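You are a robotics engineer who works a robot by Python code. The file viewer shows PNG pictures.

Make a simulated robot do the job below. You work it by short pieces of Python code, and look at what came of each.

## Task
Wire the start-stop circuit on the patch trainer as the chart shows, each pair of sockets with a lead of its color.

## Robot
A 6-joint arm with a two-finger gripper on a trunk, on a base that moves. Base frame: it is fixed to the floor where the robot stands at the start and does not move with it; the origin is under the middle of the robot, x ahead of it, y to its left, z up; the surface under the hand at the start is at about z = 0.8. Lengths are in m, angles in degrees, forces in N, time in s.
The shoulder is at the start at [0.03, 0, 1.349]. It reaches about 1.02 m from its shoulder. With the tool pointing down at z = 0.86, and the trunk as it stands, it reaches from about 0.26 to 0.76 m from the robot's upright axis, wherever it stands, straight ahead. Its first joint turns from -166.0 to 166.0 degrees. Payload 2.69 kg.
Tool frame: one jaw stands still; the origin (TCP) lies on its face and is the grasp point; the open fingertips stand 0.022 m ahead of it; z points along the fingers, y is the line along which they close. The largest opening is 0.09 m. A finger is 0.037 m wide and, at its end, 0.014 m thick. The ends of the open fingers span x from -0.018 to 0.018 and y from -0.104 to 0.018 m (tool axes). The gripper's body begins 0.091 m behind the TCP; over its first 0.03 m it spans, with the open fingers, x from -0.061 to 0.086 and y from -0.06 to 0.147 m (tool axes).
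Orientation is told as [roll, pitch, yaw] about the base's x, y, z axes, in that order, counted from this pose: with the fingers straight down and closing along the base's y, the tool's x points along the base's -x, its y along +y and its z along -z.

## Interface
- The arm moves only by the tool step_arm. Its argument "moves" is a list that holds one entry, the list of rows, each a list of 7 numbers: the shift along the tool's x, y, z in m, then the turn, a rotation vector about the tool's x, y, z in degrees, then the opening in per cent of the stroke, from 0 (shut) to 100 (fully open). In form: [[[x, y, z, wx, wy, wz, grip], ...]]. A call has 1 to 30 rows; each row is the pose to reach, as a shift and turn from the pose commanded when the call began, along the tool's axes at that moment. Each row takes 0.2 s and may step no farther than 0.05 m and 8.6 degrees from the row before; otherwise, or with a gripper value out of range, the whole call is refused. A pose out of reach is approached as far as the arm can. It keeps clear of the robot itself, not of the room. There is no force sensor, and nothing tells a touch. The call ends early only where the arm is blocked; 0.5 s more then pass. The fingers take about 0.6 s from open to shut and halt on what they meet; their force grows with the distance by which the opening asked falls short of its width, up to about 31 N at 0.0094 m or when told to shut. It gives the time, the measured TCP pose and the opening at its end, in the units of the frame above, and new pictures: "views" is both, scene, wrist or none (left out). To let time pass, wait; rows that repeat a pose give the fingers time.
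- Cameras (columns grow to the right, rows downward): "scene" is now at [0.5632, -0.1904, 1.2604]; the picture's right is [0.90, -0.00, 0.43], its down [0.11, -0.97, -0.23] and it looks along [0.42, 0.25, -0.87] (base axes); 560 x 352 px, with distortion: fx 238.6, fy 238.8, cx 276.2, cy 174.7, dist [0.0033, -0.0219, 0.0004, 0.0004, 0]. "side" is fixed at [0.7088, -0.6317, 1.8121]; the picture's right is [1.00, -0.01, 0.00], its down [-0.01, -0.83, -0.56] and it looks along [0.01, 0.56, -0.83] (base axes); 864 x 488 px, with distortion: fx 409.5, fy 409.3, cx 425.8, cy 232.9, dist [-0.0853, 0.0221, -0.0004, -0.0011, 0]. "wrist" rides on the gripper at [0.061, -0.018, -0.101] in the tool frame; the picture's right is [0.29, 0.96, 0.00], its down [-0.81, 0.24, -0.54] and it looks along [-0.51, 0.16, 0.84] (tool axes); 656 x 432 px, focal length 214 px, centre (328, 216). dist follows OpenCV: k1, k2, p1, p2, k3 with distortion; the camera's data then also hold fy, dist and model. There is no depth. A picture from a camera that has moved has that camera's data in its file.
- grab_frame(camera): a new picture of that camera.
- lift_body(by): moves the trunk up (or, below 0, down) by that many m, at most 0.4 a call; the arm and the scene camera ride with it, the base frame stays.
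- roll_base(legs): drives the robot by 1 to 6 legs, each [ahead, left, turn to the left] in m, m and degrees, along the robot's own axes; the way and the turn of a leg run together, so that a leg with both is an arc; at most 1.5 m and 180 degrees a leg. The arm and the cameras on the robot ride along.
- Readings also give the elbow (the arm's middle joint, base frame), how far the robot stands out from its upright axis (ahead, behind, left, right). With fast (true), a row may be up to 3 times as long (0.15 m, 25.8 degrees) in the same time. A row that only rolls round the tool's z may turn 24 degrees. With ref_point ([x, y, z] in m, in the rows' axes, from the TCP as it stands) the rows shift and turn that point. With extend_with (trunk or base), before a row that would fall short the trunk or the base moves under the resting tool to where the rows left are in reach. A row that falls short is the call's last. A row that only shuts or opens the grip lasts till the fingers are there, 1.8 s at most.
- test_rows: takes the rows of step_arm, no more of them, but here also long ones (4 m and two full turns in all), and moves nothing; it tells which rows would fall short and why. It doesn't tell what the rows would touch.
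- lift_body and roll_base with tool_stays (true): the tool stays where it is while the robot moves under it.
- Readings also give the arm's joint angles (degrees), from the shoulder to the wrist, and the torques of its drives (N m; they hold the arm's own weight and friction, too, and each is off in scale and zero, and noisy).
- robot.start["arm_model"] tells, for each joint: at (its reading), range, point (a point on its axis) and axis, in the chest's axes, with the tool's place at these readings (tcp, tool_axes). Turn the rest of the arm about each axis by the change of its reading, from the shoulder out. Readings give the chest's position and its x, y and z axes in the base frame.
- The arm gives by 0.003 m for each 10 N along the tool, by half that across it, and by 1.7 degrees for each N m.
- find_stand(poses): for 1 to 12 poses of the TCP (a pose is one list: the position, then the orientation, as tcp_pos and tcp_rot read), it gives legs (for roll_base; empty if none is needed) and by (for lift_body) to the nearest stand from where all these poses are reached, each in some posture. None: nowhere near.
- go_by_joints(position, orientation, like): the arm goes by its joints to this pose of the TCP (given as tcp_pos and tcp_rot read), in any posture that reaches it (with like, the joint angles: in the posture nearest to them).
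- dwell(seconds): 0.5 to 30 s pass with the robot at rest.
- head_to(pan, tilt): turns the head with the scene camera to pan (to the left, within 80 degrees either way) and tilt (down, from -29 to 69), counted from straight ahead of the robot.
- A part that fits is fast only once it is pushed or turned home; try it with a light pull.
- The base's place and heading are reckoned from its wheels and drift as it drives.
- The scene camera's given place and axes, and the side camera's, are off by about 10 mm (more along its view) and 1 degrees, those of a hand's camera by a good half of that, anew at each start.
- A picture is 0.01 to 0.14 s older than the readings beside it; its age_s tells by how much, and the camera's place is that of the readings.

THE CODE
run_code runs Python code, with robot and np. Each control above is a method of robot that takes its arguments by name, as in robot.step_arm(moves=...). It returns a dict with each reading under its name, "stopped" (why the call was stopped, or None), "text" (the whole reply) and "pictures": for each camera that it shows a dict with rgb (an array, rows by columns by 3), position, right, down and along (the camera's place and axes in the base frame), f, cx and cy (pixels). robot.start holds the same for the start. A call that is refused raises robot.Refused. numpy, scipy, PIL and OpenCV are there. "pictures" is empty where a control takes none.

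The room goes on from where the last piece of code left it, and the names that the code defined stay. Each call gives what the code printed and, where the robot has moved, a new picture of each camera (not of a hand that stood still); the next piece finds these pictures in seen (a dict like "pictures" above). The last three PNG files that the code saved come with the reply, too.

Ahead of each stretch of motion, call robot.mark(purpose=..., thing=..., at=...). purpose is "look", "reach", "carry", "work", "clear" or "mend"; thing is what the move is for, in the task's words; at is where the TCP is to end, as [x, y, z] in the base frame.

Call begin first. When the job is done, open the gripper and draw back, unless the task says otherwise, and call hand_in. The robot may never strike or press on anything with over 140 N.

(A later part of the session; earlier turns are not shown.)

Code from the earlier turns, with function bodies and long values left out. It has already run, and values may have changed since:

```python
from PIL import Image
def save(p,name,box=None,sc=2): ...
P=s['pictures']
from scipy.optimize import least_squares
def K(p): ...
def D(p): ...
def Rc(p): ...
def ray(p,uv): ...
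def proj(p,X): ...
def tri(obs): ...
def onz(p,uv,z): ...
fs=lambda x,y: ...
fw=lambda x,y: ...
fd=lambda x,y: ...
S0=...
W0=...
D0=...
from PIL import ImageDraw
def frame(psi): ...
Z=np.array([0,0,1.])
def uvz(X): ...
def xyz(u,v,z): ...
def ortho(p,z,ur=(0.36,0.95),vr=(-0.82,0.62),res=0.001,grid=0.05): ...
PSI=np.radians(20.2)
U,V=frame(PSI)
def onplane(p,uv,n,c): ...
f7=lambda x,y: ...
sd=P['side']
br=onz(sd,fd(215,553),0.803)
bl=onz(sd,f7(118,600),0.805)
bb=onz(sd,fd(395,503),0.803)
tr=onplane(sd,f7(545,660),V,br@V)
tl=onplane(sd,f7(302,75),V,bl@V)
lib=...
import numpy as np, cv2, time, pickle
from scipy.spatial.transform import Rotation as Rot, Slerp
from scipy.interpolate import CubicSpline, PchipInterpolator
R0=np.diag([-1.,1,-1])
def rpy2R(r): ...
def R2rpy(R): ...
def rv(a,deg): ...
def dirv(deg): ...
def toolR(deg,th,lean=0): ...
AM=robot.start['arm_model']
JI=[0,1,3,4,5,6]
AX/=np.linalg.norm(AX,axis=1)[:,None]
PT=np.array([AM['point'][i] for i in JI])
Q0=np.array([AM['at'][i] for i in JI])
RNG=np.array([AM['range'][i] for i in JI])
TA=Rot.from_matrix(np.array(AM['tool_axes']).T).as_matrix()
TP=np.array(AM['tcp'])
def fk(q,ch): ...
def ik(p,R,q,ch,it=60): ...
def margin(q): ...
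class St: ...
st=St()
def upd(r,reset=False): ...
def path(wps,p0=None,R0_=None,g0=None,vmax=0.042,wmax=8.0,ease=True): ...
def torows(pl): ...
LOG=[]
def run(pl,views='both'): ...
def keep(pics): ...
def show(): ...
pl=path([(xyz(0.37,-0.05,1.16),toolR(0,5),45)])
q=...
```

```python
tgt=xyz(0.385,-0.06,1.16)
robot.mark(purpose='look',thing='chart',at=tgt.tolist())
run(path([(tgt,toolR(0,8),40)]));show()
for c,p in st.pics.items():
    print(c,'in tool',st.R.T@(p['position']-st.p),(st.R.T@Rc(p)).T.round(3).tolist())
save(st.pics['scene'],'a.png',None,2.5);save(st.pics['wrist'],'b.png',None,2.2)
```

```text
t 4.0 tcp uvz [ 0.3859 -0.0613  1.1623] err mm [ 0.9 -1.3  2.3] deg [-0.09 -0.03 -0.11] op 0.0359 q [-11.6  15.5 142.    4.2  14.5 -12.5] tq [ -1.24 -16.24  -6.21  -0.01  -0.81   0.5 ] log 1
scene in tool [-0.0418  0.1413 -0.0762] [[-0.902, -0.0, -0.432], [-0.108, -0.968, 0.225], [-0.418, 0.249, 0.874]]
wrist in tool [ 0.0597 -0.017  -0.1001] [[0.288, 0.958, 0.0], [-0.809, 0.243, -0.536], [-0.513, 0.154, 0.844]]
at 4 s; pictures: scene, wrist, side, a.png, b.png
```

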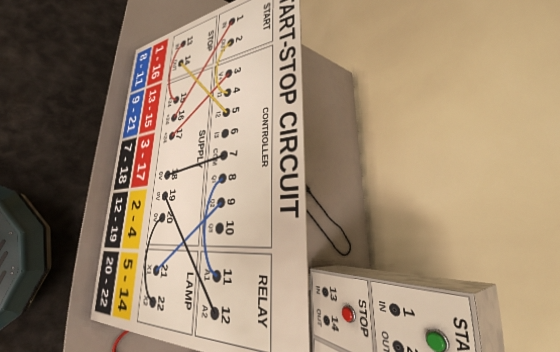

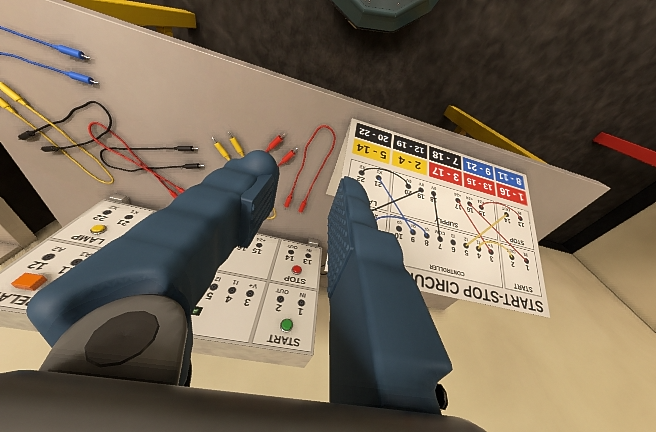

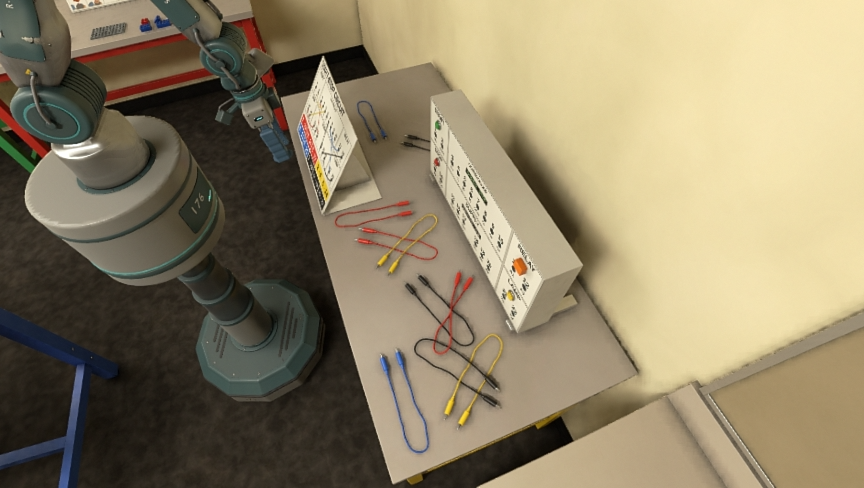

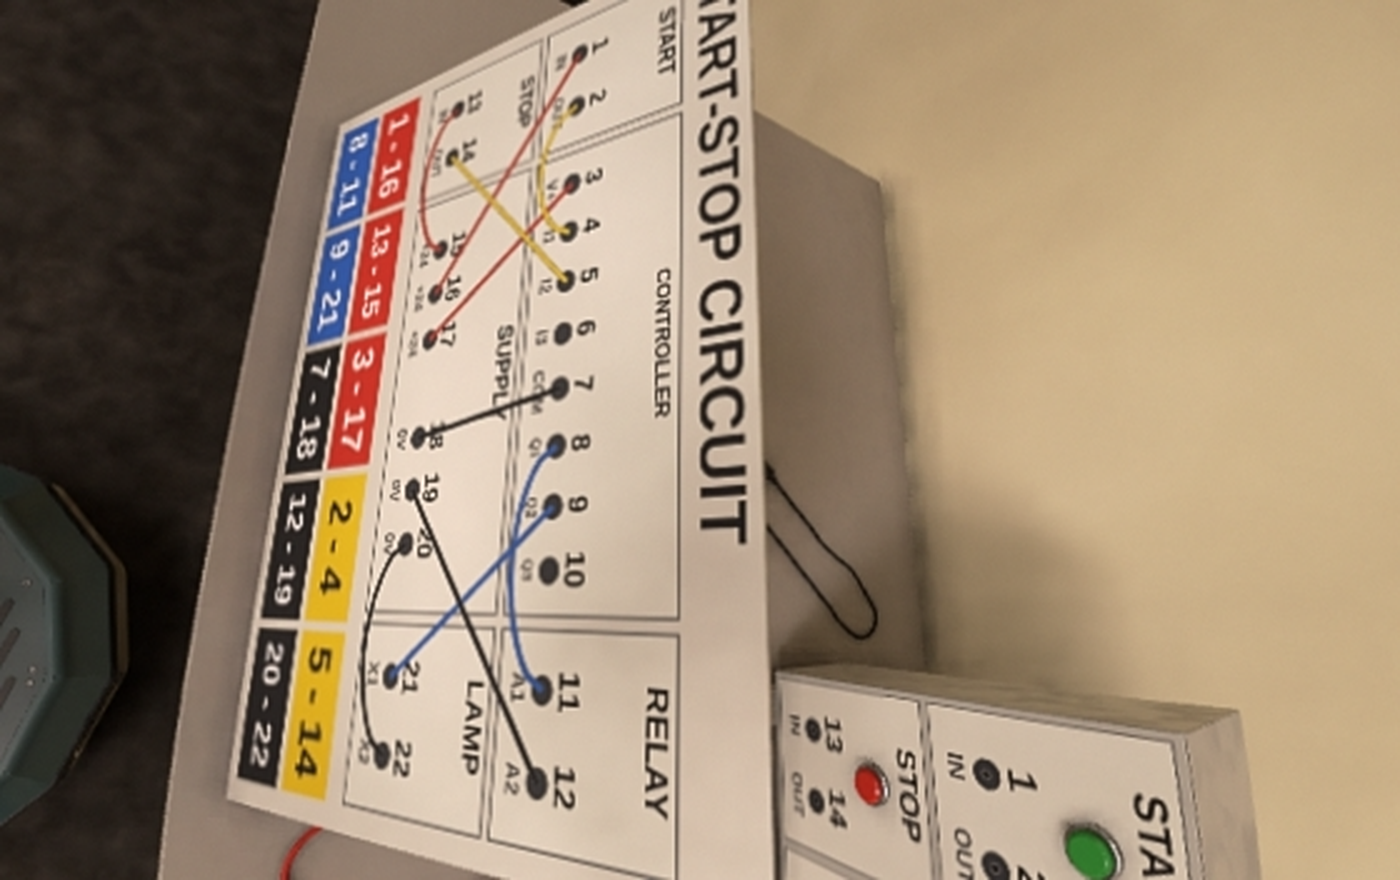

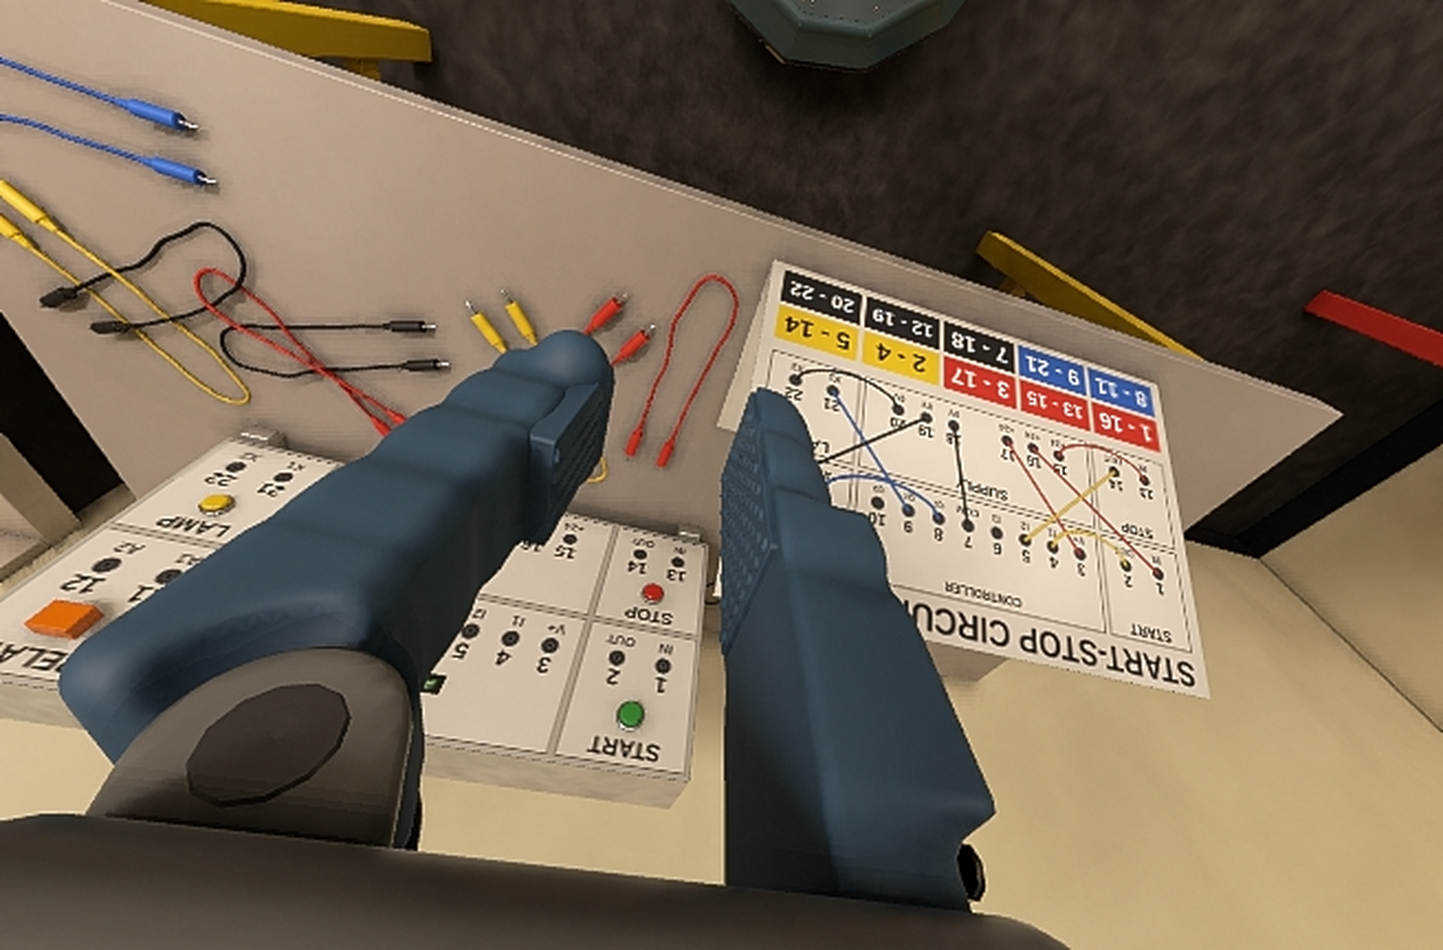

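```python
robot.mark(purpose='look',thing='fingertips and sockets',at=st.cp.tolist())
r=robot.head_to(pan=10,tilt=42);upd(r)
pics=dict(st.pics);pics.update(r['pictures']);keep(pics);show();print(r['head pan, tilt'])
p=st.pics['scene'];print(st.R.T@(p['position']-st.p),(st.R.T@Rc(p)).T.round(3).tolist())
save(p,'a.png',None,2.5)
```

```text
t 5.7 tcp uvz [ 0.3859 -0.0614  1.1621] err mm [ 0.9 -1.4  2.1] deg [-0.09 -0.03 -0.11] op 0.0359 q [-11.5  15.5 142.    4.2  14.5 -12.5] tq [ -1.23 -14.84  -6.66   0.05  -0.84   0.46] log 2
[10.0, 42.1]
[ 0.0159  0.0391 -0.0691] [[-0.985, -0.0, 0.175], [-0.117, -0.742, -0.66], [0.13, -0.67, 0.731]]
at 6 s; pictures: scene, wrist, side, a.png
```

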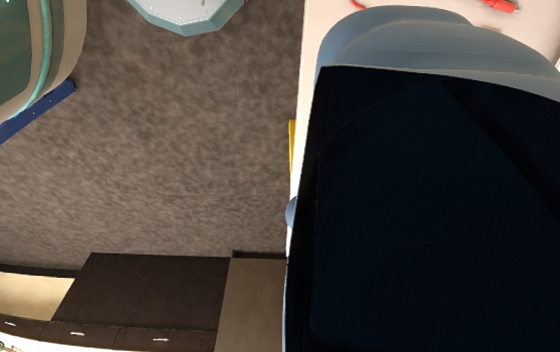

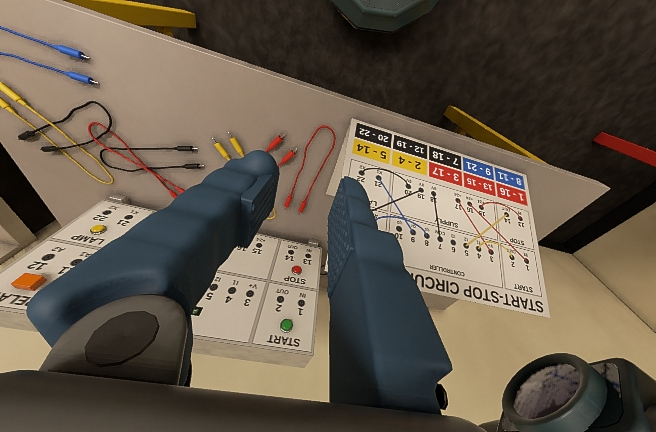

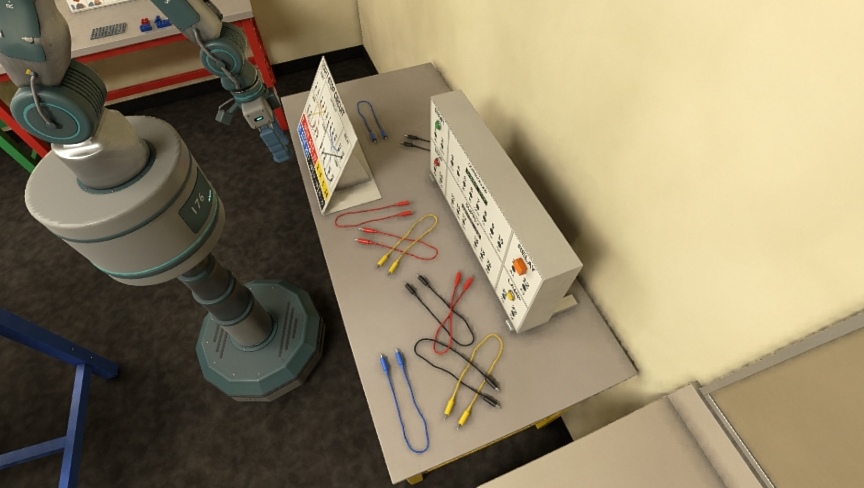

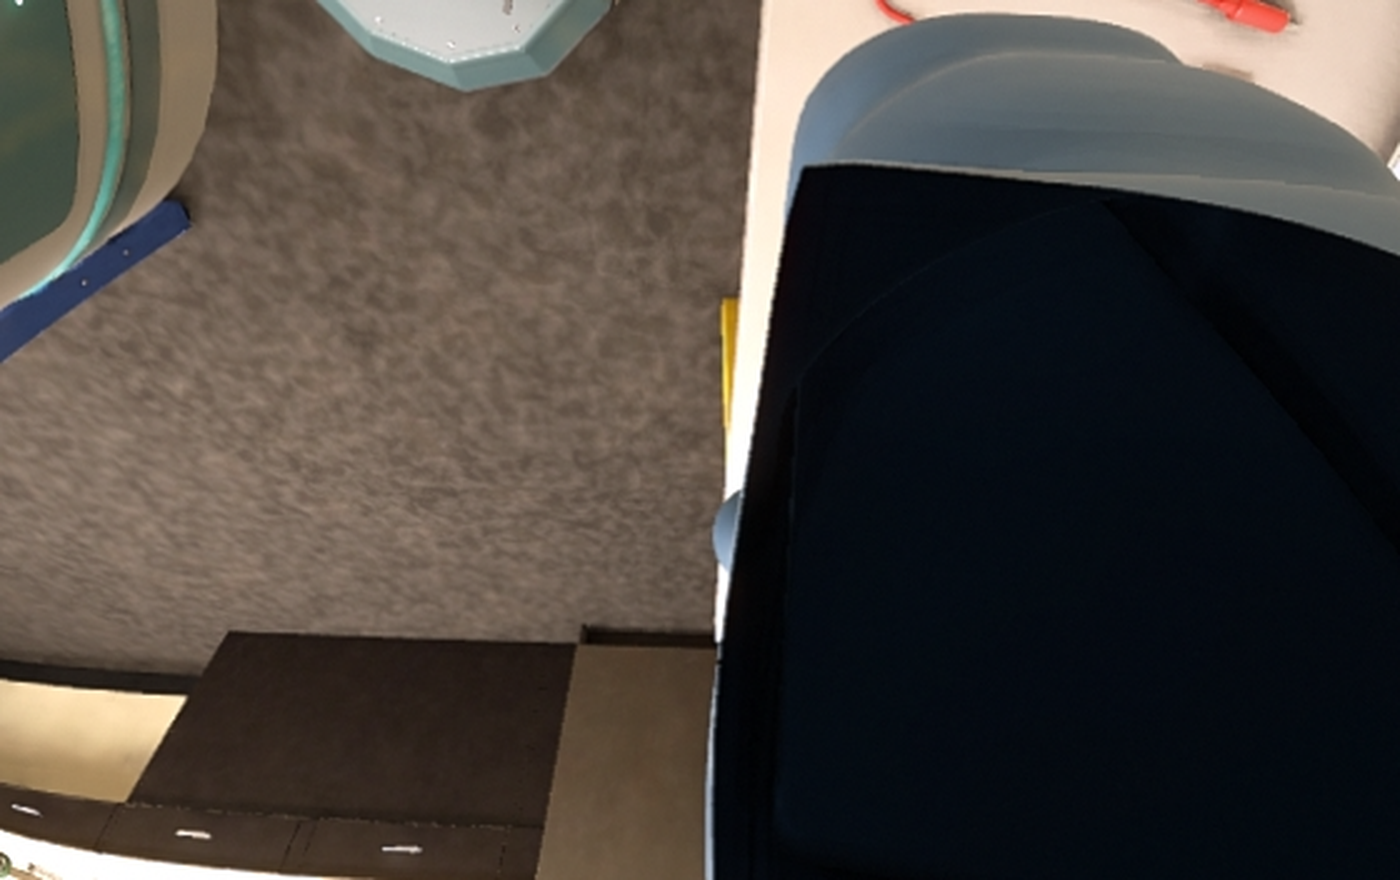

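```python
r=robot.head_to(pan=-13,tilt=17);upd(r)
pics=dict(st.pics);pics.update(r['pictures']);keep(pics);show();print(r['head pan, tilt'])
p=st.pics['scene'];print(st.R.T@(p['position']-st.p),(st.R.T@Rc(p)).T.round(3).tolist())
def mark_pts(p,pts,name,sc=2.5,box=None,lines=()):
    im=Image.fromarray(np.asarray(p['rgb']).astype(np.uint8));o=np.zeros(2)
    if box: im=im.crop(box);o=np.array(box[:2])
    im=im.resize((int(im.width*sc),int(im.height*sc)),Image.BICUBIC);dr=ImageDraw.Draw(im)
    f=lambda X:(proj(p,X)-o+.5)*sc-.5
    for n,X in pts.items():
        if (X-p['position'])@p['along']<0.01: continue
        x,y=f(X);dr.line([(x-4,y),(x+4,y)],fill=(0,255,0));dr.line([(x,y-4),(x,y+4)],fill=(0,255,0));dr.text((x+5,y+3),str(n),fill=(0,255,255))
    for L in lines: dr.line([tuple(f(X)) for X in L],fill=(255,0,255))
    if name: im.save(name)
    return im
T=lambda x,y,z:st.p+st.R@np.array([x,y,z])
L=[[T(.018,0,-.03),T(.018,0,.022),T(-.018,0,.022),T(-.018,0,-.03)],[T(.018,.014,0),T(.018,.014,.022),T(-.018,.014,.022),T(-.018,.014,0)]]
mark_pts(st.pics['scene'],{'tcp':st.p,'pin':T(-.024,-.007,.044)},'a.png',2.5,None,L)
mark_pts(st.pics['wrist'],{'tcp':st.p,'pin':T(-.024,-.007,.044)},'b.png',5,(190,120,440,330),L+[[T(.018,-.0359,-.01),T(.018,-.0359,.022),T(-.018,-.0359,.022),T(-.018,-.0359,-.01)]])
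```

```text
t 7.0 tcp uvz [ 0.386  -0.0613  1.162 ] err mm [ 1.  -1.3  2. ] deg [-0.09 -0.03 -0.11] op 0.0359 q [-11.6  15.5 142.    4.2  14.5 -12.5] tq [ -0.07 -16.37  -6.82   0.14  -1.04   0.36] log 3
[-12.9, 17.0]
[-0.0246  0.0841 -0.0574] [[-0.975, -0.0, -0.223], [0.066, -0.956, -0.285], [-0.213, -0.293, 0.932]]
at 7 s; pictures: scene, wrist, side, a.png, b.png
```

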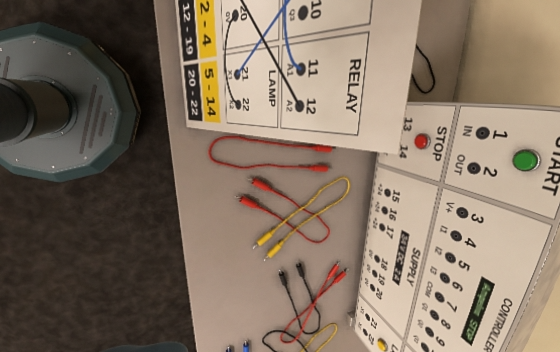

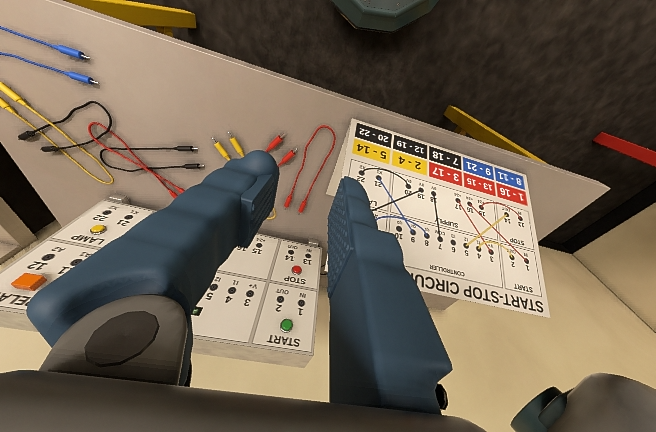

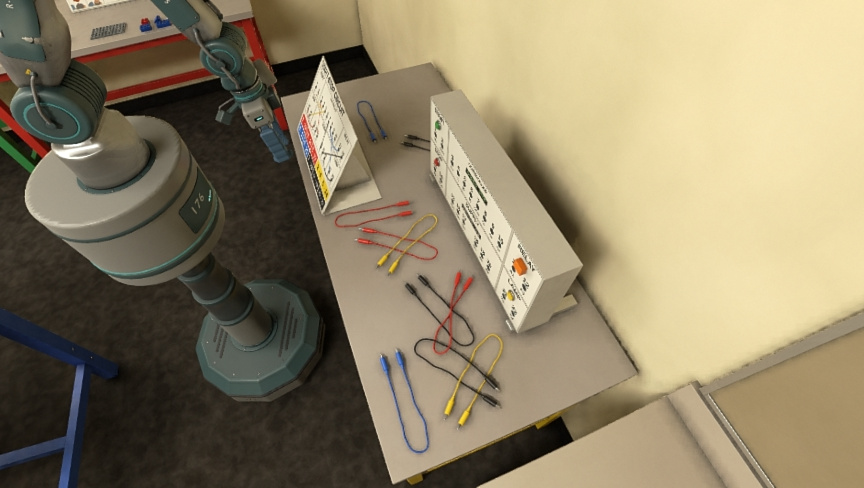

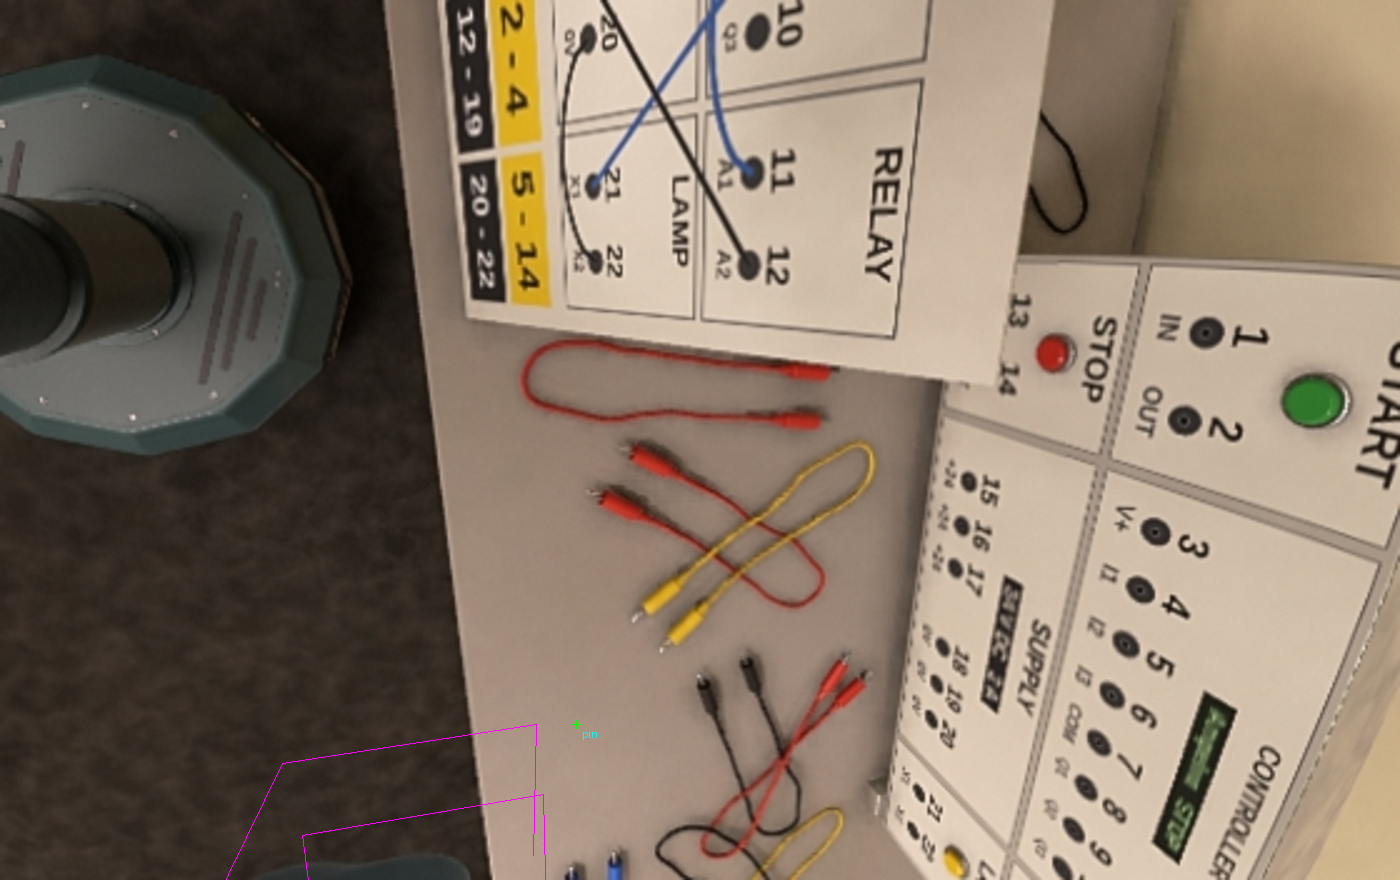

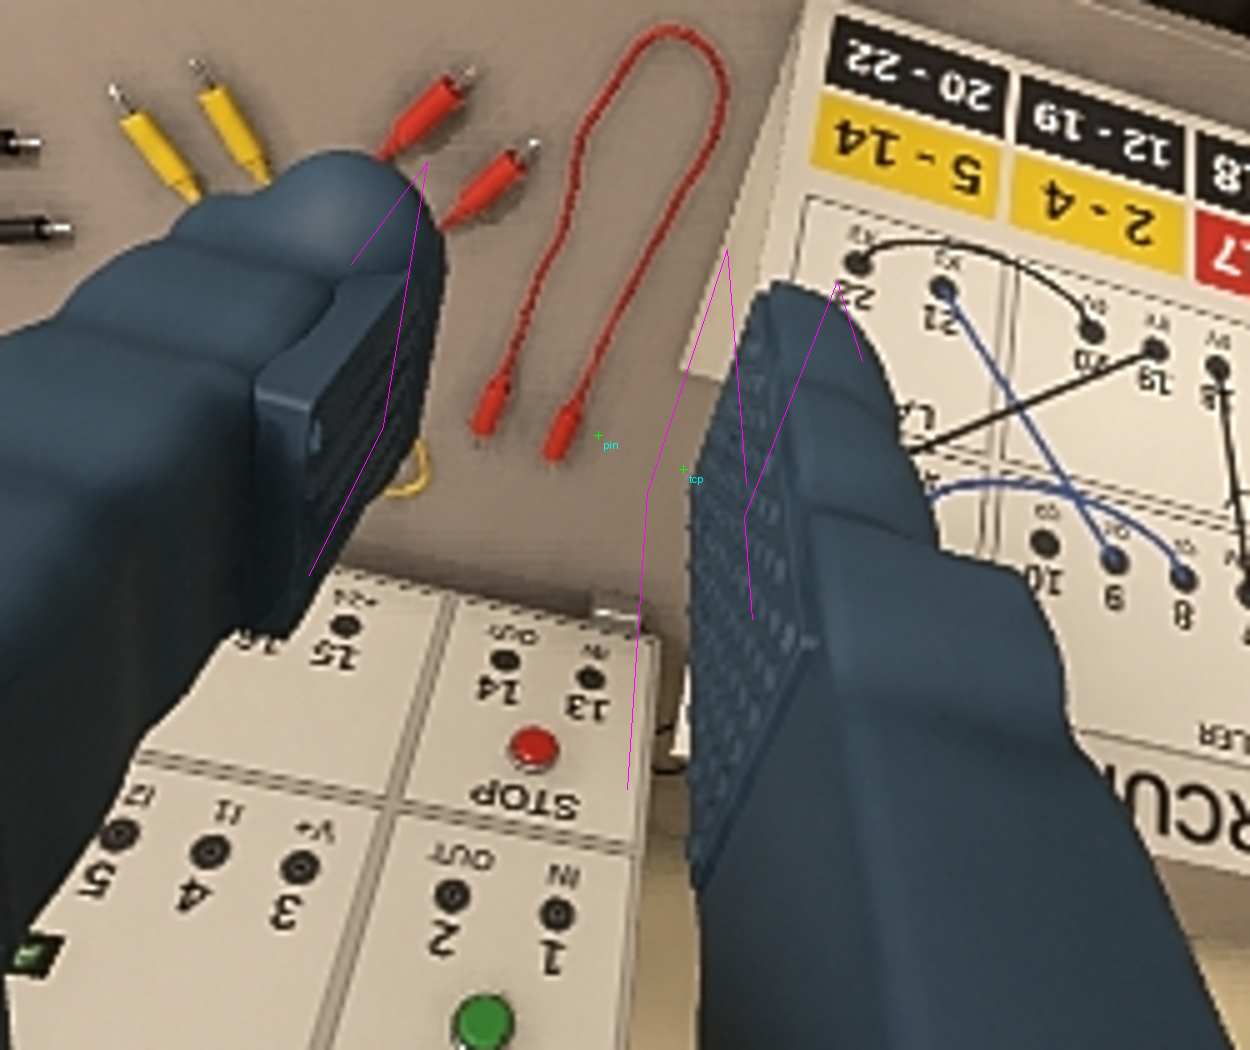

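```python
for L_ in LOG:
    w=L_['pics']['wrist'];s_=L_['pics']['scene']
    print((Rc(w).T@(s_['position']-w['position'])), Rot.from_matrix(Rc(w).T@Rc(s_)).as_rotvec(degrees=True), L_['R'].T@(w['position']-L_['p']),L_['cR'].T@(w['position']-L_['cp']),Rot.from_matrix(L_['R'].T@Rc(w)).as_rotvec(degrees=True),L_['head'])
for c,p in seen.items(): print(c,p['position'],p['along'])
SV={1:-.005,2:-.057,3:-.128,4:-.169,5:-.21,6:-.251,7:-.292,8:-.333,9:-.374,10:-.415,11:-.487,12:-.538,13:-.005,14:-.057,15:-.147,16:-.188,17:-.23,18:-.312,19:-.353,20:-.394,21:-.487,22:-.538}
SK={k:xyz(0.797,v,0.999 if k<=12 else 0.853) for k,v in SV.items()}
def remap_pts(p,X):
    sh=X.shape[:-1];Xc=(X.reshape(-1,3)-p['position'])@Rc(p)
    x=Xc[:,0]/Xc[:,2];y=Xc[:,1]/Xc[:,2];r2=x*x+y*y;d=D(p);k=K(p)
    f=1+d[0]*r2+d[1]*r2*r2
    mx=k[0,0]*(x*f+2*d[2]*x*y+d[3]*(r2+2*x*x))+k[0,2];my=k[1,1]*(y*f+d[2]*(r2+2*y*y)+2*d[3]*x*y)+k[1,2]
    mx[(Xc[:,2]<0.01)|(r2>(3.5 if d[0]==0 else 2.6))]=-10
    return cv2.remap(np.asarray(p['rgb']).astype(np.uint8),mx.reshape(sh).astype(np.float32),my.reshape(sh).astype(np.float32),cv2.INTER_CUBIC)
def panel_img(p,u=0.797,vr=(-0.6,0.06),zr=(0.8,1.12),res=0.0005):
    VV,ZZ=np.meshgrid(np.arange(vr[1],vr[0],-res),np.arange(zr[1],zr[0],-res))
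    return remap_pts(p,u*U+VV[...,None]*V+ZZ[...,None]*Z)
Image.fromarray(np.vstack([panel_img(LOG[0]['pics']['scene']),panel_img(LOG[3]['pics']['scene'])])).save('a.png')
```

```text
[0.1219 0.1079 0.0978] [  9.0082   1.1192 105.1835] [ 0.0606 -0.0183 -0.1018] [ 0.0606 -0.0183 -0.1018] [-27.9018 -20.6088  71.2161] [-25.6, -14.5]
[0.1224 0.1077 0.0966] [  9.0689   1.1191 105.2233] [ 0.0597 -0.017  -0.1001] [ 0.0585 -0.018  -0.1022] [-27.7984 -20.6879  71.1908] [-25.6, -14.5]
[0.041  0.0323 0.0574] [  2.6364 -69.8447  80.4005] [ 0.0597 -0.0169 -0.1003] [ 0.0585 -0.018  -0.1022] [-27.7984 -20.6879  71.1908] [10.0, 42.1]
[0.0725 0.0698 0.0951] [ -1.3136 -36.1914  99.9677] [ 0.0597 -0.017  -0.1004] [ 0.0585 -0.018  -0.1022] [-27.7984 -20.6879  71.1908] [-12.9, 17.0]
scene [0.3699 0.1604 1.2221] [ 0.4212 -0.1594 -0.8929]
wrist [0.3207 0.0349 1.253 ] [ 0.5347  0.3581 -0.7654]
side [ 0.7088 -0.6317  1.8121] [ 0.0082  0.5612 -0.8276]
at 7 s; pictures: a.png
```

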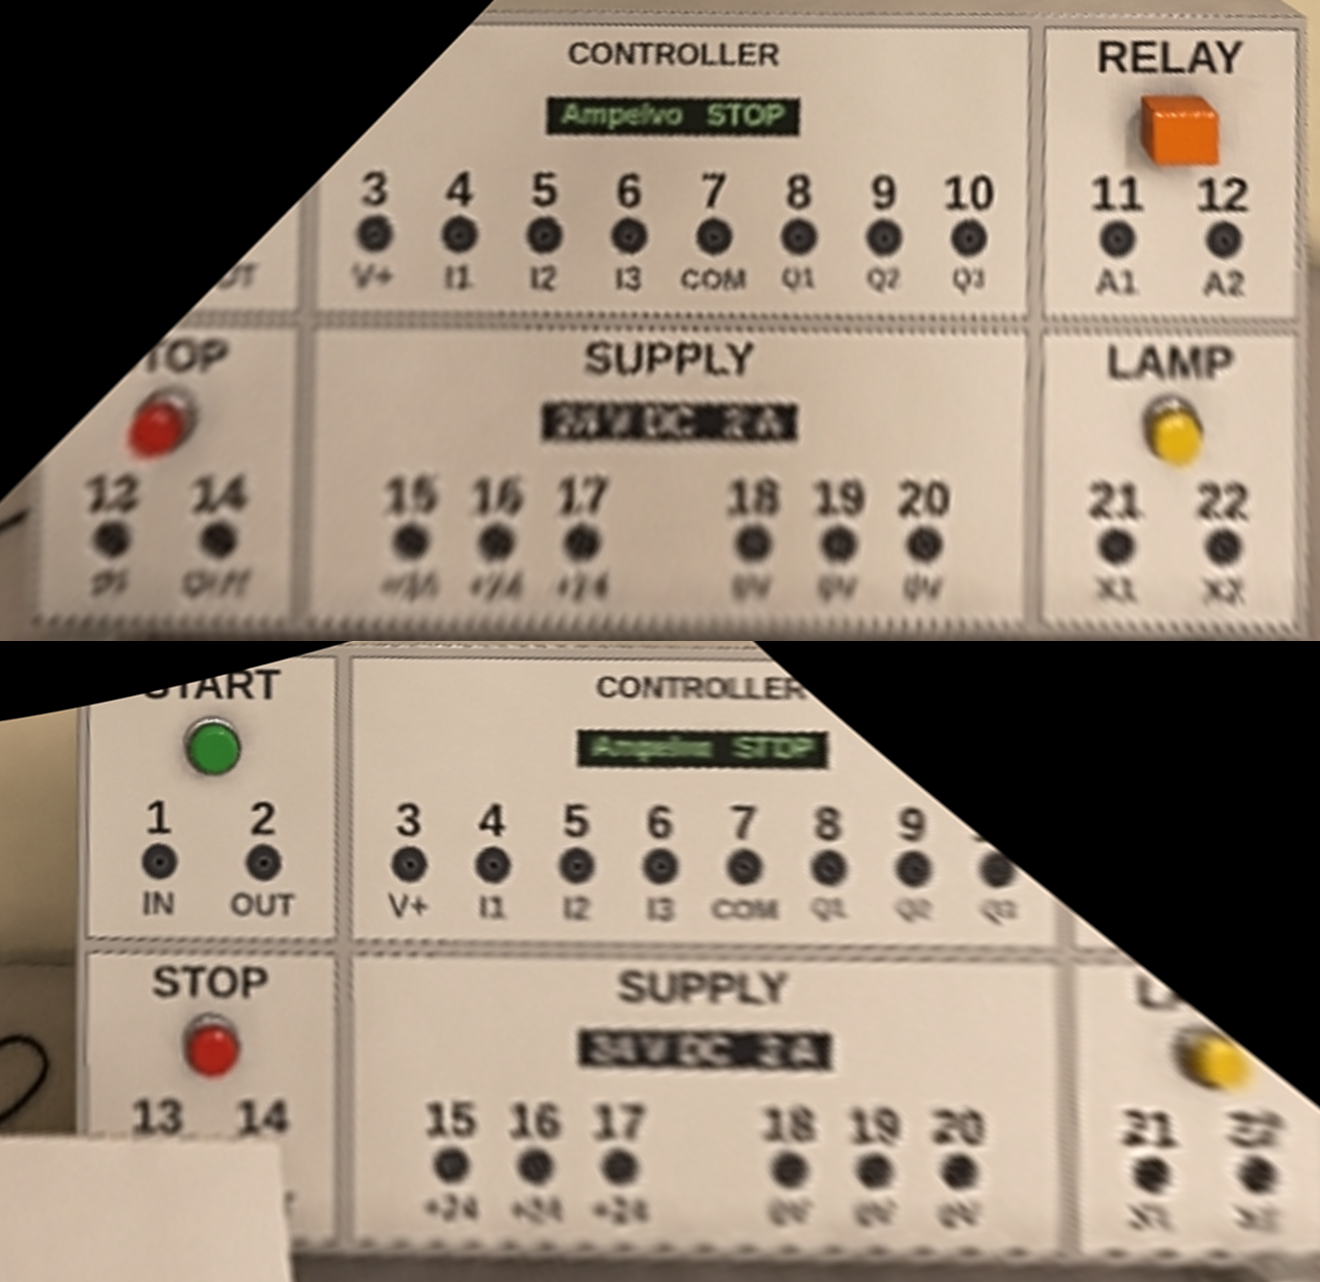

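```python
lib=r'''
RES=0.0004
_g=np.arange(-30,31)*RES;_r=np.hypot(*np.meshgrid(_g,_g))
TPL=cv2.GaussianBlur((_r>0.0087).astype(np.float32),(0,0),1.8);MSK=(_r<=0.012).astype(np.float32)
def find_socket(p,X,search=0.006,Uax=None,Vax=None):
    Vax=V if Vax is None else Vax
    n=int(search/RES)+30;g=np.arange(-n,n+1)*RES
    A,B=np.meshgrid(-g,-g)
    if (X-p['position'])@p['along']<0.03: return None,0
    u=proj(p,X);h,w=p['rgb'].shape[:2]
    if not(6<u[0]<w-6 and 6<u[1]<h-6) or np.linalg.norm(ray(p,u)-(X-p['position'])/np.linalg.norm(X-p['position']))>0.01: return None,0
    im=remap_pts(p,X+A[...,None]*Vax+B[...,None]*Z).astype(np.float32).max(2)
    m=np.nan_to_num(cv2.matchTemplate(im,TPL,cv2.TM_CCOEFF_NORMED,mask=MSK),nan=0,posinf=0,neginf=0)
    j,i=np.unravel_index(m.argmax(),m.shape)
    if i in(0,m.shape[1]-1) or j in(0,m.shape[0]-1): return None,0
    di=.5*(m[j,i-1]-m[j,i+1])/(m[j,i-1]-2*m[j,i]+m[j,i+1]-1e-9);dj=.5*(m[j-1,i]-m[j+1,i])/(m[j-1,i]-2*m[j,i]+m[j+1,i]-1e-9)
    c=n-30
    Y=X-(i+di-c)*RES*Vax-(j+dj-c)*RES*Z
    return proj(p,Y),float(m[j,i])
def shifted(p,e):
    q=dict(p);R=Rc(p);q['position']=p['position']+R@e[:3];R=R@cv2.Rodrigues(np.asarray(e[3:],float))[0]
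    q['right'],q['down'],q['along']=R.T;return q
'''
open('lib2.py','w').write(lib);exec(lib)
views=[(0,'scene'),(0,'wrist'),(1,'scene'),(1,'wrist'),(3,'scene'),(0,'side')]
OBS={}
for i,c in views:
    p=LOG[i]['pics'][c];o={}
    for k,X in SK.items():
        u,s=find_socket(p,X,0.021)
        if u is not None and s>0.8:o[k]=u
    OBS[i,c]=o;print(i,c,{k:((uvz(onplane(p,u,U,.797))-uvz(SK[k]))[1:]*1000).round(0).tolist() for k,u in o.items()})
```

```text
0 scene {3: [1.0, 4.0], 4: [-1.0, 4.0], 5: [-2.0, 4.0], 6: [-3.0, 3.0], 7: [-5.0, 3.0], 8: [-6.0, 3.0], 9: [-8.0, 2.0], 10: [-9.0, 2.0], 11: [-12.0, 2.0], 12: [-14.0, 1.0], 13: [9.0, -2.0], 14: [8.0, -3.0], 15: [2.0, -4.0], 16: [-0.0, -4.0], 17: [-1.0, -4.0], 18: [-5.0, -5.0], 19: [-6.0, -5.0], 20: [-8.0, -5.0], 21: [-11.0, -6.0], 22: [-14.0, -6.0]}
0 wrist {1: [-2.0, -1.0], 2: [-1.0, -1.0], 3: [-1.0, -1.0], 4: [-1.0, -1.0], 5: [-0.0, -0.0], 6: [0.0, -0.0], 12: [6.0, -0.0], 13: [-2.0, 1.0], 14: [-1.0, 1.0], 15: [-2.0, 2.0], 16: [-2.0, 2.0], 17: [-0.0, 2.0], 22: [6.0, 3.0]}
1 scene {}
1 wrist {1: [-8.0, 0.0], 2: [-6.0, 1.0], 3: [-5.0, 1.0], 4: [-4.0, 1.0], 12: [9.0, 3.0], 13: [-8.0, 4.0], 14: [-6.0, 4.0], 15: [-6.0, 5.0], 21: [7.0, 7.0], 22: [8.0, 7.0]}
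3 scene {1: [-15.0, 11.0], 2: [-15.0, 10.0], 3: [-16.0, 10.0], 4: [-17.0, 9.0], 5: [-18.0, 9.0], 6: [-19.0, 8.0], 7: [-20.0, 8.0], 9: [20.0, 8.0], 10: [18.0, 7.0], 15: [-19.0, 5.0], 16: [-20.0, 4.0], 17: [-20.0, 4.0], 19: [18.0, 3.0], 20: [17.0, 2.0]}
0 side {1: [2.0, -8.0], 2: [4.0, -8.0], 3: [2.0, -7.0], 4: [2.0, -7.0], 5: [3.0, -7.0], 6: [2.0, -6.0], 7: [2.0, -6.0], 8: [3.0, -5.0], 9: [3.0, -5.0], 10: [3.0, -5.0], 11: [3.0, -4.0], 12: [3.0, -3.0], 13: [-0.0, -7.0], 16: [-1.0, -5.0], 17: [0.0, -4.0], 18: [1.0, -4.0], 19: [1.0, -3.0], 20: [1.0, -3.0], 21: [2.0, -1.0], 22: [2.0, -1.0]}
at 7 s; pictures: none, as the robot has not moved
```

```python
o=OBS[3,'scene'];o[8]=o.pop(9);o[9]=o.pop(10);o[18]=o.pop(19);o[19]=o.pop(20)
def seed(i,c,k,uv):
    p=LOG[i]['pics'][c];u,s=find_socket(p,onplane(p,uv,U,.797),0.004)
    if u is not None and s>0.75: OBS[i,c][k]=u
    else: print('no',i,c,k,s)
for k,uv in {1:(986,774),13:(813,729),14:(817,801)}.items(): seed(1,'scene',k,fs(*uv))
for k,uv in {20:(931,719),21:(920,793),22:(913,830)}.items(): seed(3,'scene',k,fs(*uv))
f22=lambda x,y:np.array([(x+.5)/2.2-.5,(y+.5)/2.2-.5]);f5=lambda x,y:np.array([190+(x+.5)/5-.5,120+(y+.5)/5-.5])
FREE={}
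def add(view,f,d,pre=''):
    for k,uv in d.items(): FREE.setdefault(pre+str(k),{})[view]=f(*uv)
add((1,'scene'),fs,{1:(580,53),2:(576,104),3:(572,183),6:(562,333),10:(548,571),11:(541,690),12:(536,784),21:(391,675),22:(381,754),13:(457,109),15:(440,249),20:(405,544),'br':(227,797)},'c')
add((1,'wrist'),f22,{1:(1158,573),2:(1126,565),3:(1079,553),6:(997,533),10:(877,503),21:(833,390),22:(796,379),13:(1145,479),15:(1059,456),20:(898,410),'br':(776,261),'tl':(1211,698)},'c')
add((3,'scene'),fs,{10:(758,31),11:(752,173),12:(749,265),21:(594,185),22:(596,262),20:(587,37),'tr':(995,385),'br':(467,318)},'c')
add((0,'wrist'),fw,{21:(1309,226),22:(1250,229),12:(1353,355),'br':(1092,104)},'c')
add((0,'side'),f7,{'tr':(545,660),'tl':(302,75)},'c')
nm=['R1a','R1b','R2a','R2b','Y1a','Y1b']
add((0,'scene'),fs,dict(zip(nm,[(544,163),(551,206),(391,237),(365,280),(446,384),(490,420)])))
add((0,'wrist'),fw,dict(zip(nm,[(900,402),(857,399),(880,268),(850,243),(736,287),(690,312)])))
add((0,'side'),fd,dict(zip(nm,[(461,520),(469,550),(357,601),(342,634),(398,691),(430,712)])))
add((3,'scene'),fs,dict(zip(nm[1:],[(800,419),(650,459),(620,504),(662,597),(685,627)])))
add((1,'wrist'),f5,dict(zip(nm,[(562,434),(489,409),(497,181),(432,107),(232,122),(152,147)])))
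def layout(a):
    # a: d12, v3, pitch, v11, v15, v18, dz
    v={1:0,2:-a[0],11:a[3],12:a[3]-a[0],13:0,14:-a[0],21:a[3],22:a[3]-a[0]}
    for k in range(3,11):v[k]=a[1]-(k-3)*a[2]
    for k in range(3):v[15+k]=a[4]-k*a[2];v[18+k]=a[5]-k*a[2]
    return {k:np.array([v[k],0 if k<=12 else -a[6]]) for k in v}
def sockets(pp,a):
    u_,v_=frame(pp[0]);return {k:pp[1]*u_+(pp[2]+l[0])*v_+(pp[3]+l[1])*Z for k,l in layout(a).items()}
def pj(p,X):
    Xc=(np.asarray(X)-p['position'])@Rc(p);x=Xc[...,0]/Xc[...,2];y=Xc[...,1]/Xc[...,2];r2=x*x+y*y;d=D(p);k=K(p);f=1+d[0]*r2+d[1]*r2*r2
    return np.stack([k[0,0]*(x*f+2*d[2]*x*y+d[3]*(r2+2*x*x))+k[0,2],k[1,1]*(y*f+d[2]*(r2+2*y*y)+2*d[3]*x*y)+k[1,2]],-1)
fk_=list(FREE);X0=np.array([tri([(LOG[i]['pics'][c],uv) for (i,c),uv in FREE[k].items()])[0] for k in fk_])
CI={'wrist':0,'scene':1,'side':2};SG=np.array([[.004]*3+[.007]*3,[.008]*3+[.014]*3,[.008]*3+[.014]*3])
def unpack(x): return x[:18].reshape(3,6),x[18:22],x[22:29],x[29:29+6*len(views)].reshape(-1,6),x[29+6*len(views):].reshape(-1,3)
def res(x):
    E,pp,a,dv,XF=unpack(x);S=sockets(pp,a);r=[(E/SG).ravel(),(dv/np.array([.0007]*3+[.0012]*3)).ravel()]
    for n,(i,c) in enumerate(views):
        p=shifted(LOG[i]['pics'][c],E[CI[c]]+dv[n]);o=OBS[i,c]
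        r.append(((pj(p,np.array([S[k] for k in o]))-np.array(list(o.values())))/0.2).ravel())
        ks=[j for j,k in enumerate(fk_) if (i,c) in FREE[k]]
        r.append(((pj(p,XF[ks])-np.array([FREE[fk_[j]][i,c] for j in ks]))/0.5).ravel())
    zz=XF[[fk_.index(k) for k in nm],2];r.append((zz-zz.mean())/0.0003)
    return np.concatenate(r)
x0=np.r_[np.zeros(18),PSI,.797,-.005,.999,.052,-.123,.0415,-.482,-.142,-.307,.146,np.zeros(6*len(views)),X0.ravel()]
sol=least_squares(res,x0,loss='soft_l1',x_scale=0.01);E,pp,a,dv,XF=unpack(sol.x)
sd_=np.sqrt(np.diag(np.linalg.inv(sol.jac.T@sol.jac)))
print('rms',np.sqrt(np.mean(sol.fun**2)));print(E);print(sd_[:18].reshape(3,6));print(np.degrees(pp[0]),pp,sd_[18:22]);print(a,sd_[22:29]);print(dv)
for k,X in zip(fk_,XF):print(k,uvz(X))
```

```text
rms 0.43262460164879063
[[-0.0001  0.0002 -0.0054 -0.0021 -0.0079  0.0082]
 [ 0.0018 -0.0047  0.0203 -0.004   0.0167 -0.0009]
 [ 0.0035  0.0028  0.0051  0.0037 -0.0012  0.0077]]
[[0.002  0.0025 0.002  0.002  0.0015 0.0019]
 [0.003  0.0017 0.0018 0.0013 0.0015 0.002 ]
 [0.0036 0.0024 0.0035 0.002  0.0023 0.0025]]
19.97354787401902 [ 0.3486  0.7948 -0.0159  1.0054] [0.0023 0.0036 0.0017 0.0018]
[ 0.0499 -0.1199  0.04   -0.4697 -0.1397 -0.2997  0.1422] [0.0002 0.0004 0.0001 0.0012 0.0004 0.0008 0.0004]
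[[-0.0001 -0.0002 -0.0001 -0.0001 -0.0001 -0.0001]
 [-0.0002  0.      0.0001  0.0002 -0.0002 -0.0002]
 [ 0.0002  0.0002  0.0001 -0.     -0.0003 -0.0001]
 [ 0.0002 -0.     -0.0002 -0.0002  0.0001  0.0003]
 [-0.0001 -0.      0.      0.0001  0.0005  0.0002]
 [ 0.      0.      0.      0.     -0.      0.    ]]
c1 [0.5278 0.3687 0.9808]
c2 [0.527  0.3343 0.9814]
c3 [0.5275 0.2874 0.9804]
c6 [0.5248 0.2037 0.9843]
c10 [0.5243 0.0963 0.9845]
c11 [0.5245 0.0497 0.9829]
c12 [0.5241 0.016  0.9838]
c21 [0.4807 0.0505 0.9072]
c22 [0.4802 0.0166 0.9065]
c13 [0.4824 0.3675 0.9049]
c15 [0.4815 0.271  0.9085]
c20 [0.4803 0.1103 0.9087]
cbr [ 0.4223 -0.018   0.8059]
ctl [0.5758 0.4044 1.0634]
ctr [ 0.5735 -0.0197  1.064 ]
R1a [ 0.6712 -0.069   0.8063]
R1b [ 0.6656 -0.1084  0.8063]
R2a [ 0.5384 -0.1262  0.8062]
R2b [ 0.514  -0.1578  0.8063]
Y1a [ 0.5458 -0.2416  0.8064]
Y1b [ 0.5668 -0.275   0.8064]
at 7 s; pictures: none, as the robot has not moved
```

```python
EC={c:E[CI[c]].copy() for c in CI}
LAY=np.array([.05,-.12,.04,-.47,-.14,-.30,.142])
def cam(i,c): return shifted(LOG[i]['pics'][c],EC[c])
def TT(i): return lambda x,y,z:LOG[i]['p']+LOG[i]['R']@np.array([x,y,z])
T=TT(3)
L=[[T(.018,0,-.03),T(.018,0,.022),T(-.018,0,.022),T(-.018,0,-.03)],[T(.018,.014,0),T(.018,.014,.022),T(-.018,.014,.022),T(-.018,.014,0)]]
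a_=mark_pts(cam(3,'scene'),{'tcp':st.p,'pin':T(-.024,-.007,.044)},None,4,(40,232,290,352),L)
b_=mark_pts(cam(2,'wrist'),{'given':LOG[2]['pics']['scene']['position'],'true':cam(2,'scene')['position']},None,4,(406,322,656,432))
c_=mark_pts(cam(3,'wrist'),{'given':LOG[3]['pics']['scene']['position'],'true':cam(3,'scene')['position']},None,4,(406,322,656,432))
Image.fromarray(np.vstack([a_,b_,c_])).save('a.png')
mark_pts(cam(3,'wrist'),{'tcp':st.p,'pin':T(-.024,-.007,.044)},'b.png',5,(190,120,440,330),L+[[T(.018,-.0359,-.01),T(.018,-.0359,.022),T(-.018,-.0359,.022),T(-.018,-.0359,-.01)]])
mark_pts(cam(3,'side'),{'tcp':st.p,'sc':cam(3,'scene')['position'],'wc':cam(3,'wrist')['position'],'w':T(0,0,-.24)},'c.png',6,(160,0,330,180),L)
print(st.R.T@(cam(3,'scene')['position']-st.p),st.R.T@(cam(3,'wrist')['position']-st.p))
```

```text
Traceback (most recent call last):
  File "code13", line 12, in <module>
    mark_pts(cam(3,'side'),{'tcp':st.p,'sc':cam(3,'scene')['position'],'wc':cam(3,'wrist')['position'],'w':T(0,0,-.24)},'c.png',6,(160,0,330,180),L)
             ~~~^^^^^^^^^^
  File "code13", line 3, in cam
    def cam(i,c): return shifted(LOG[i]['pics'][c],EC[c])
                                 ~~~~~~~~~~~~~~^^^
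KeyError: 'side'
at 7 s; pictures: a.png, b.png
```

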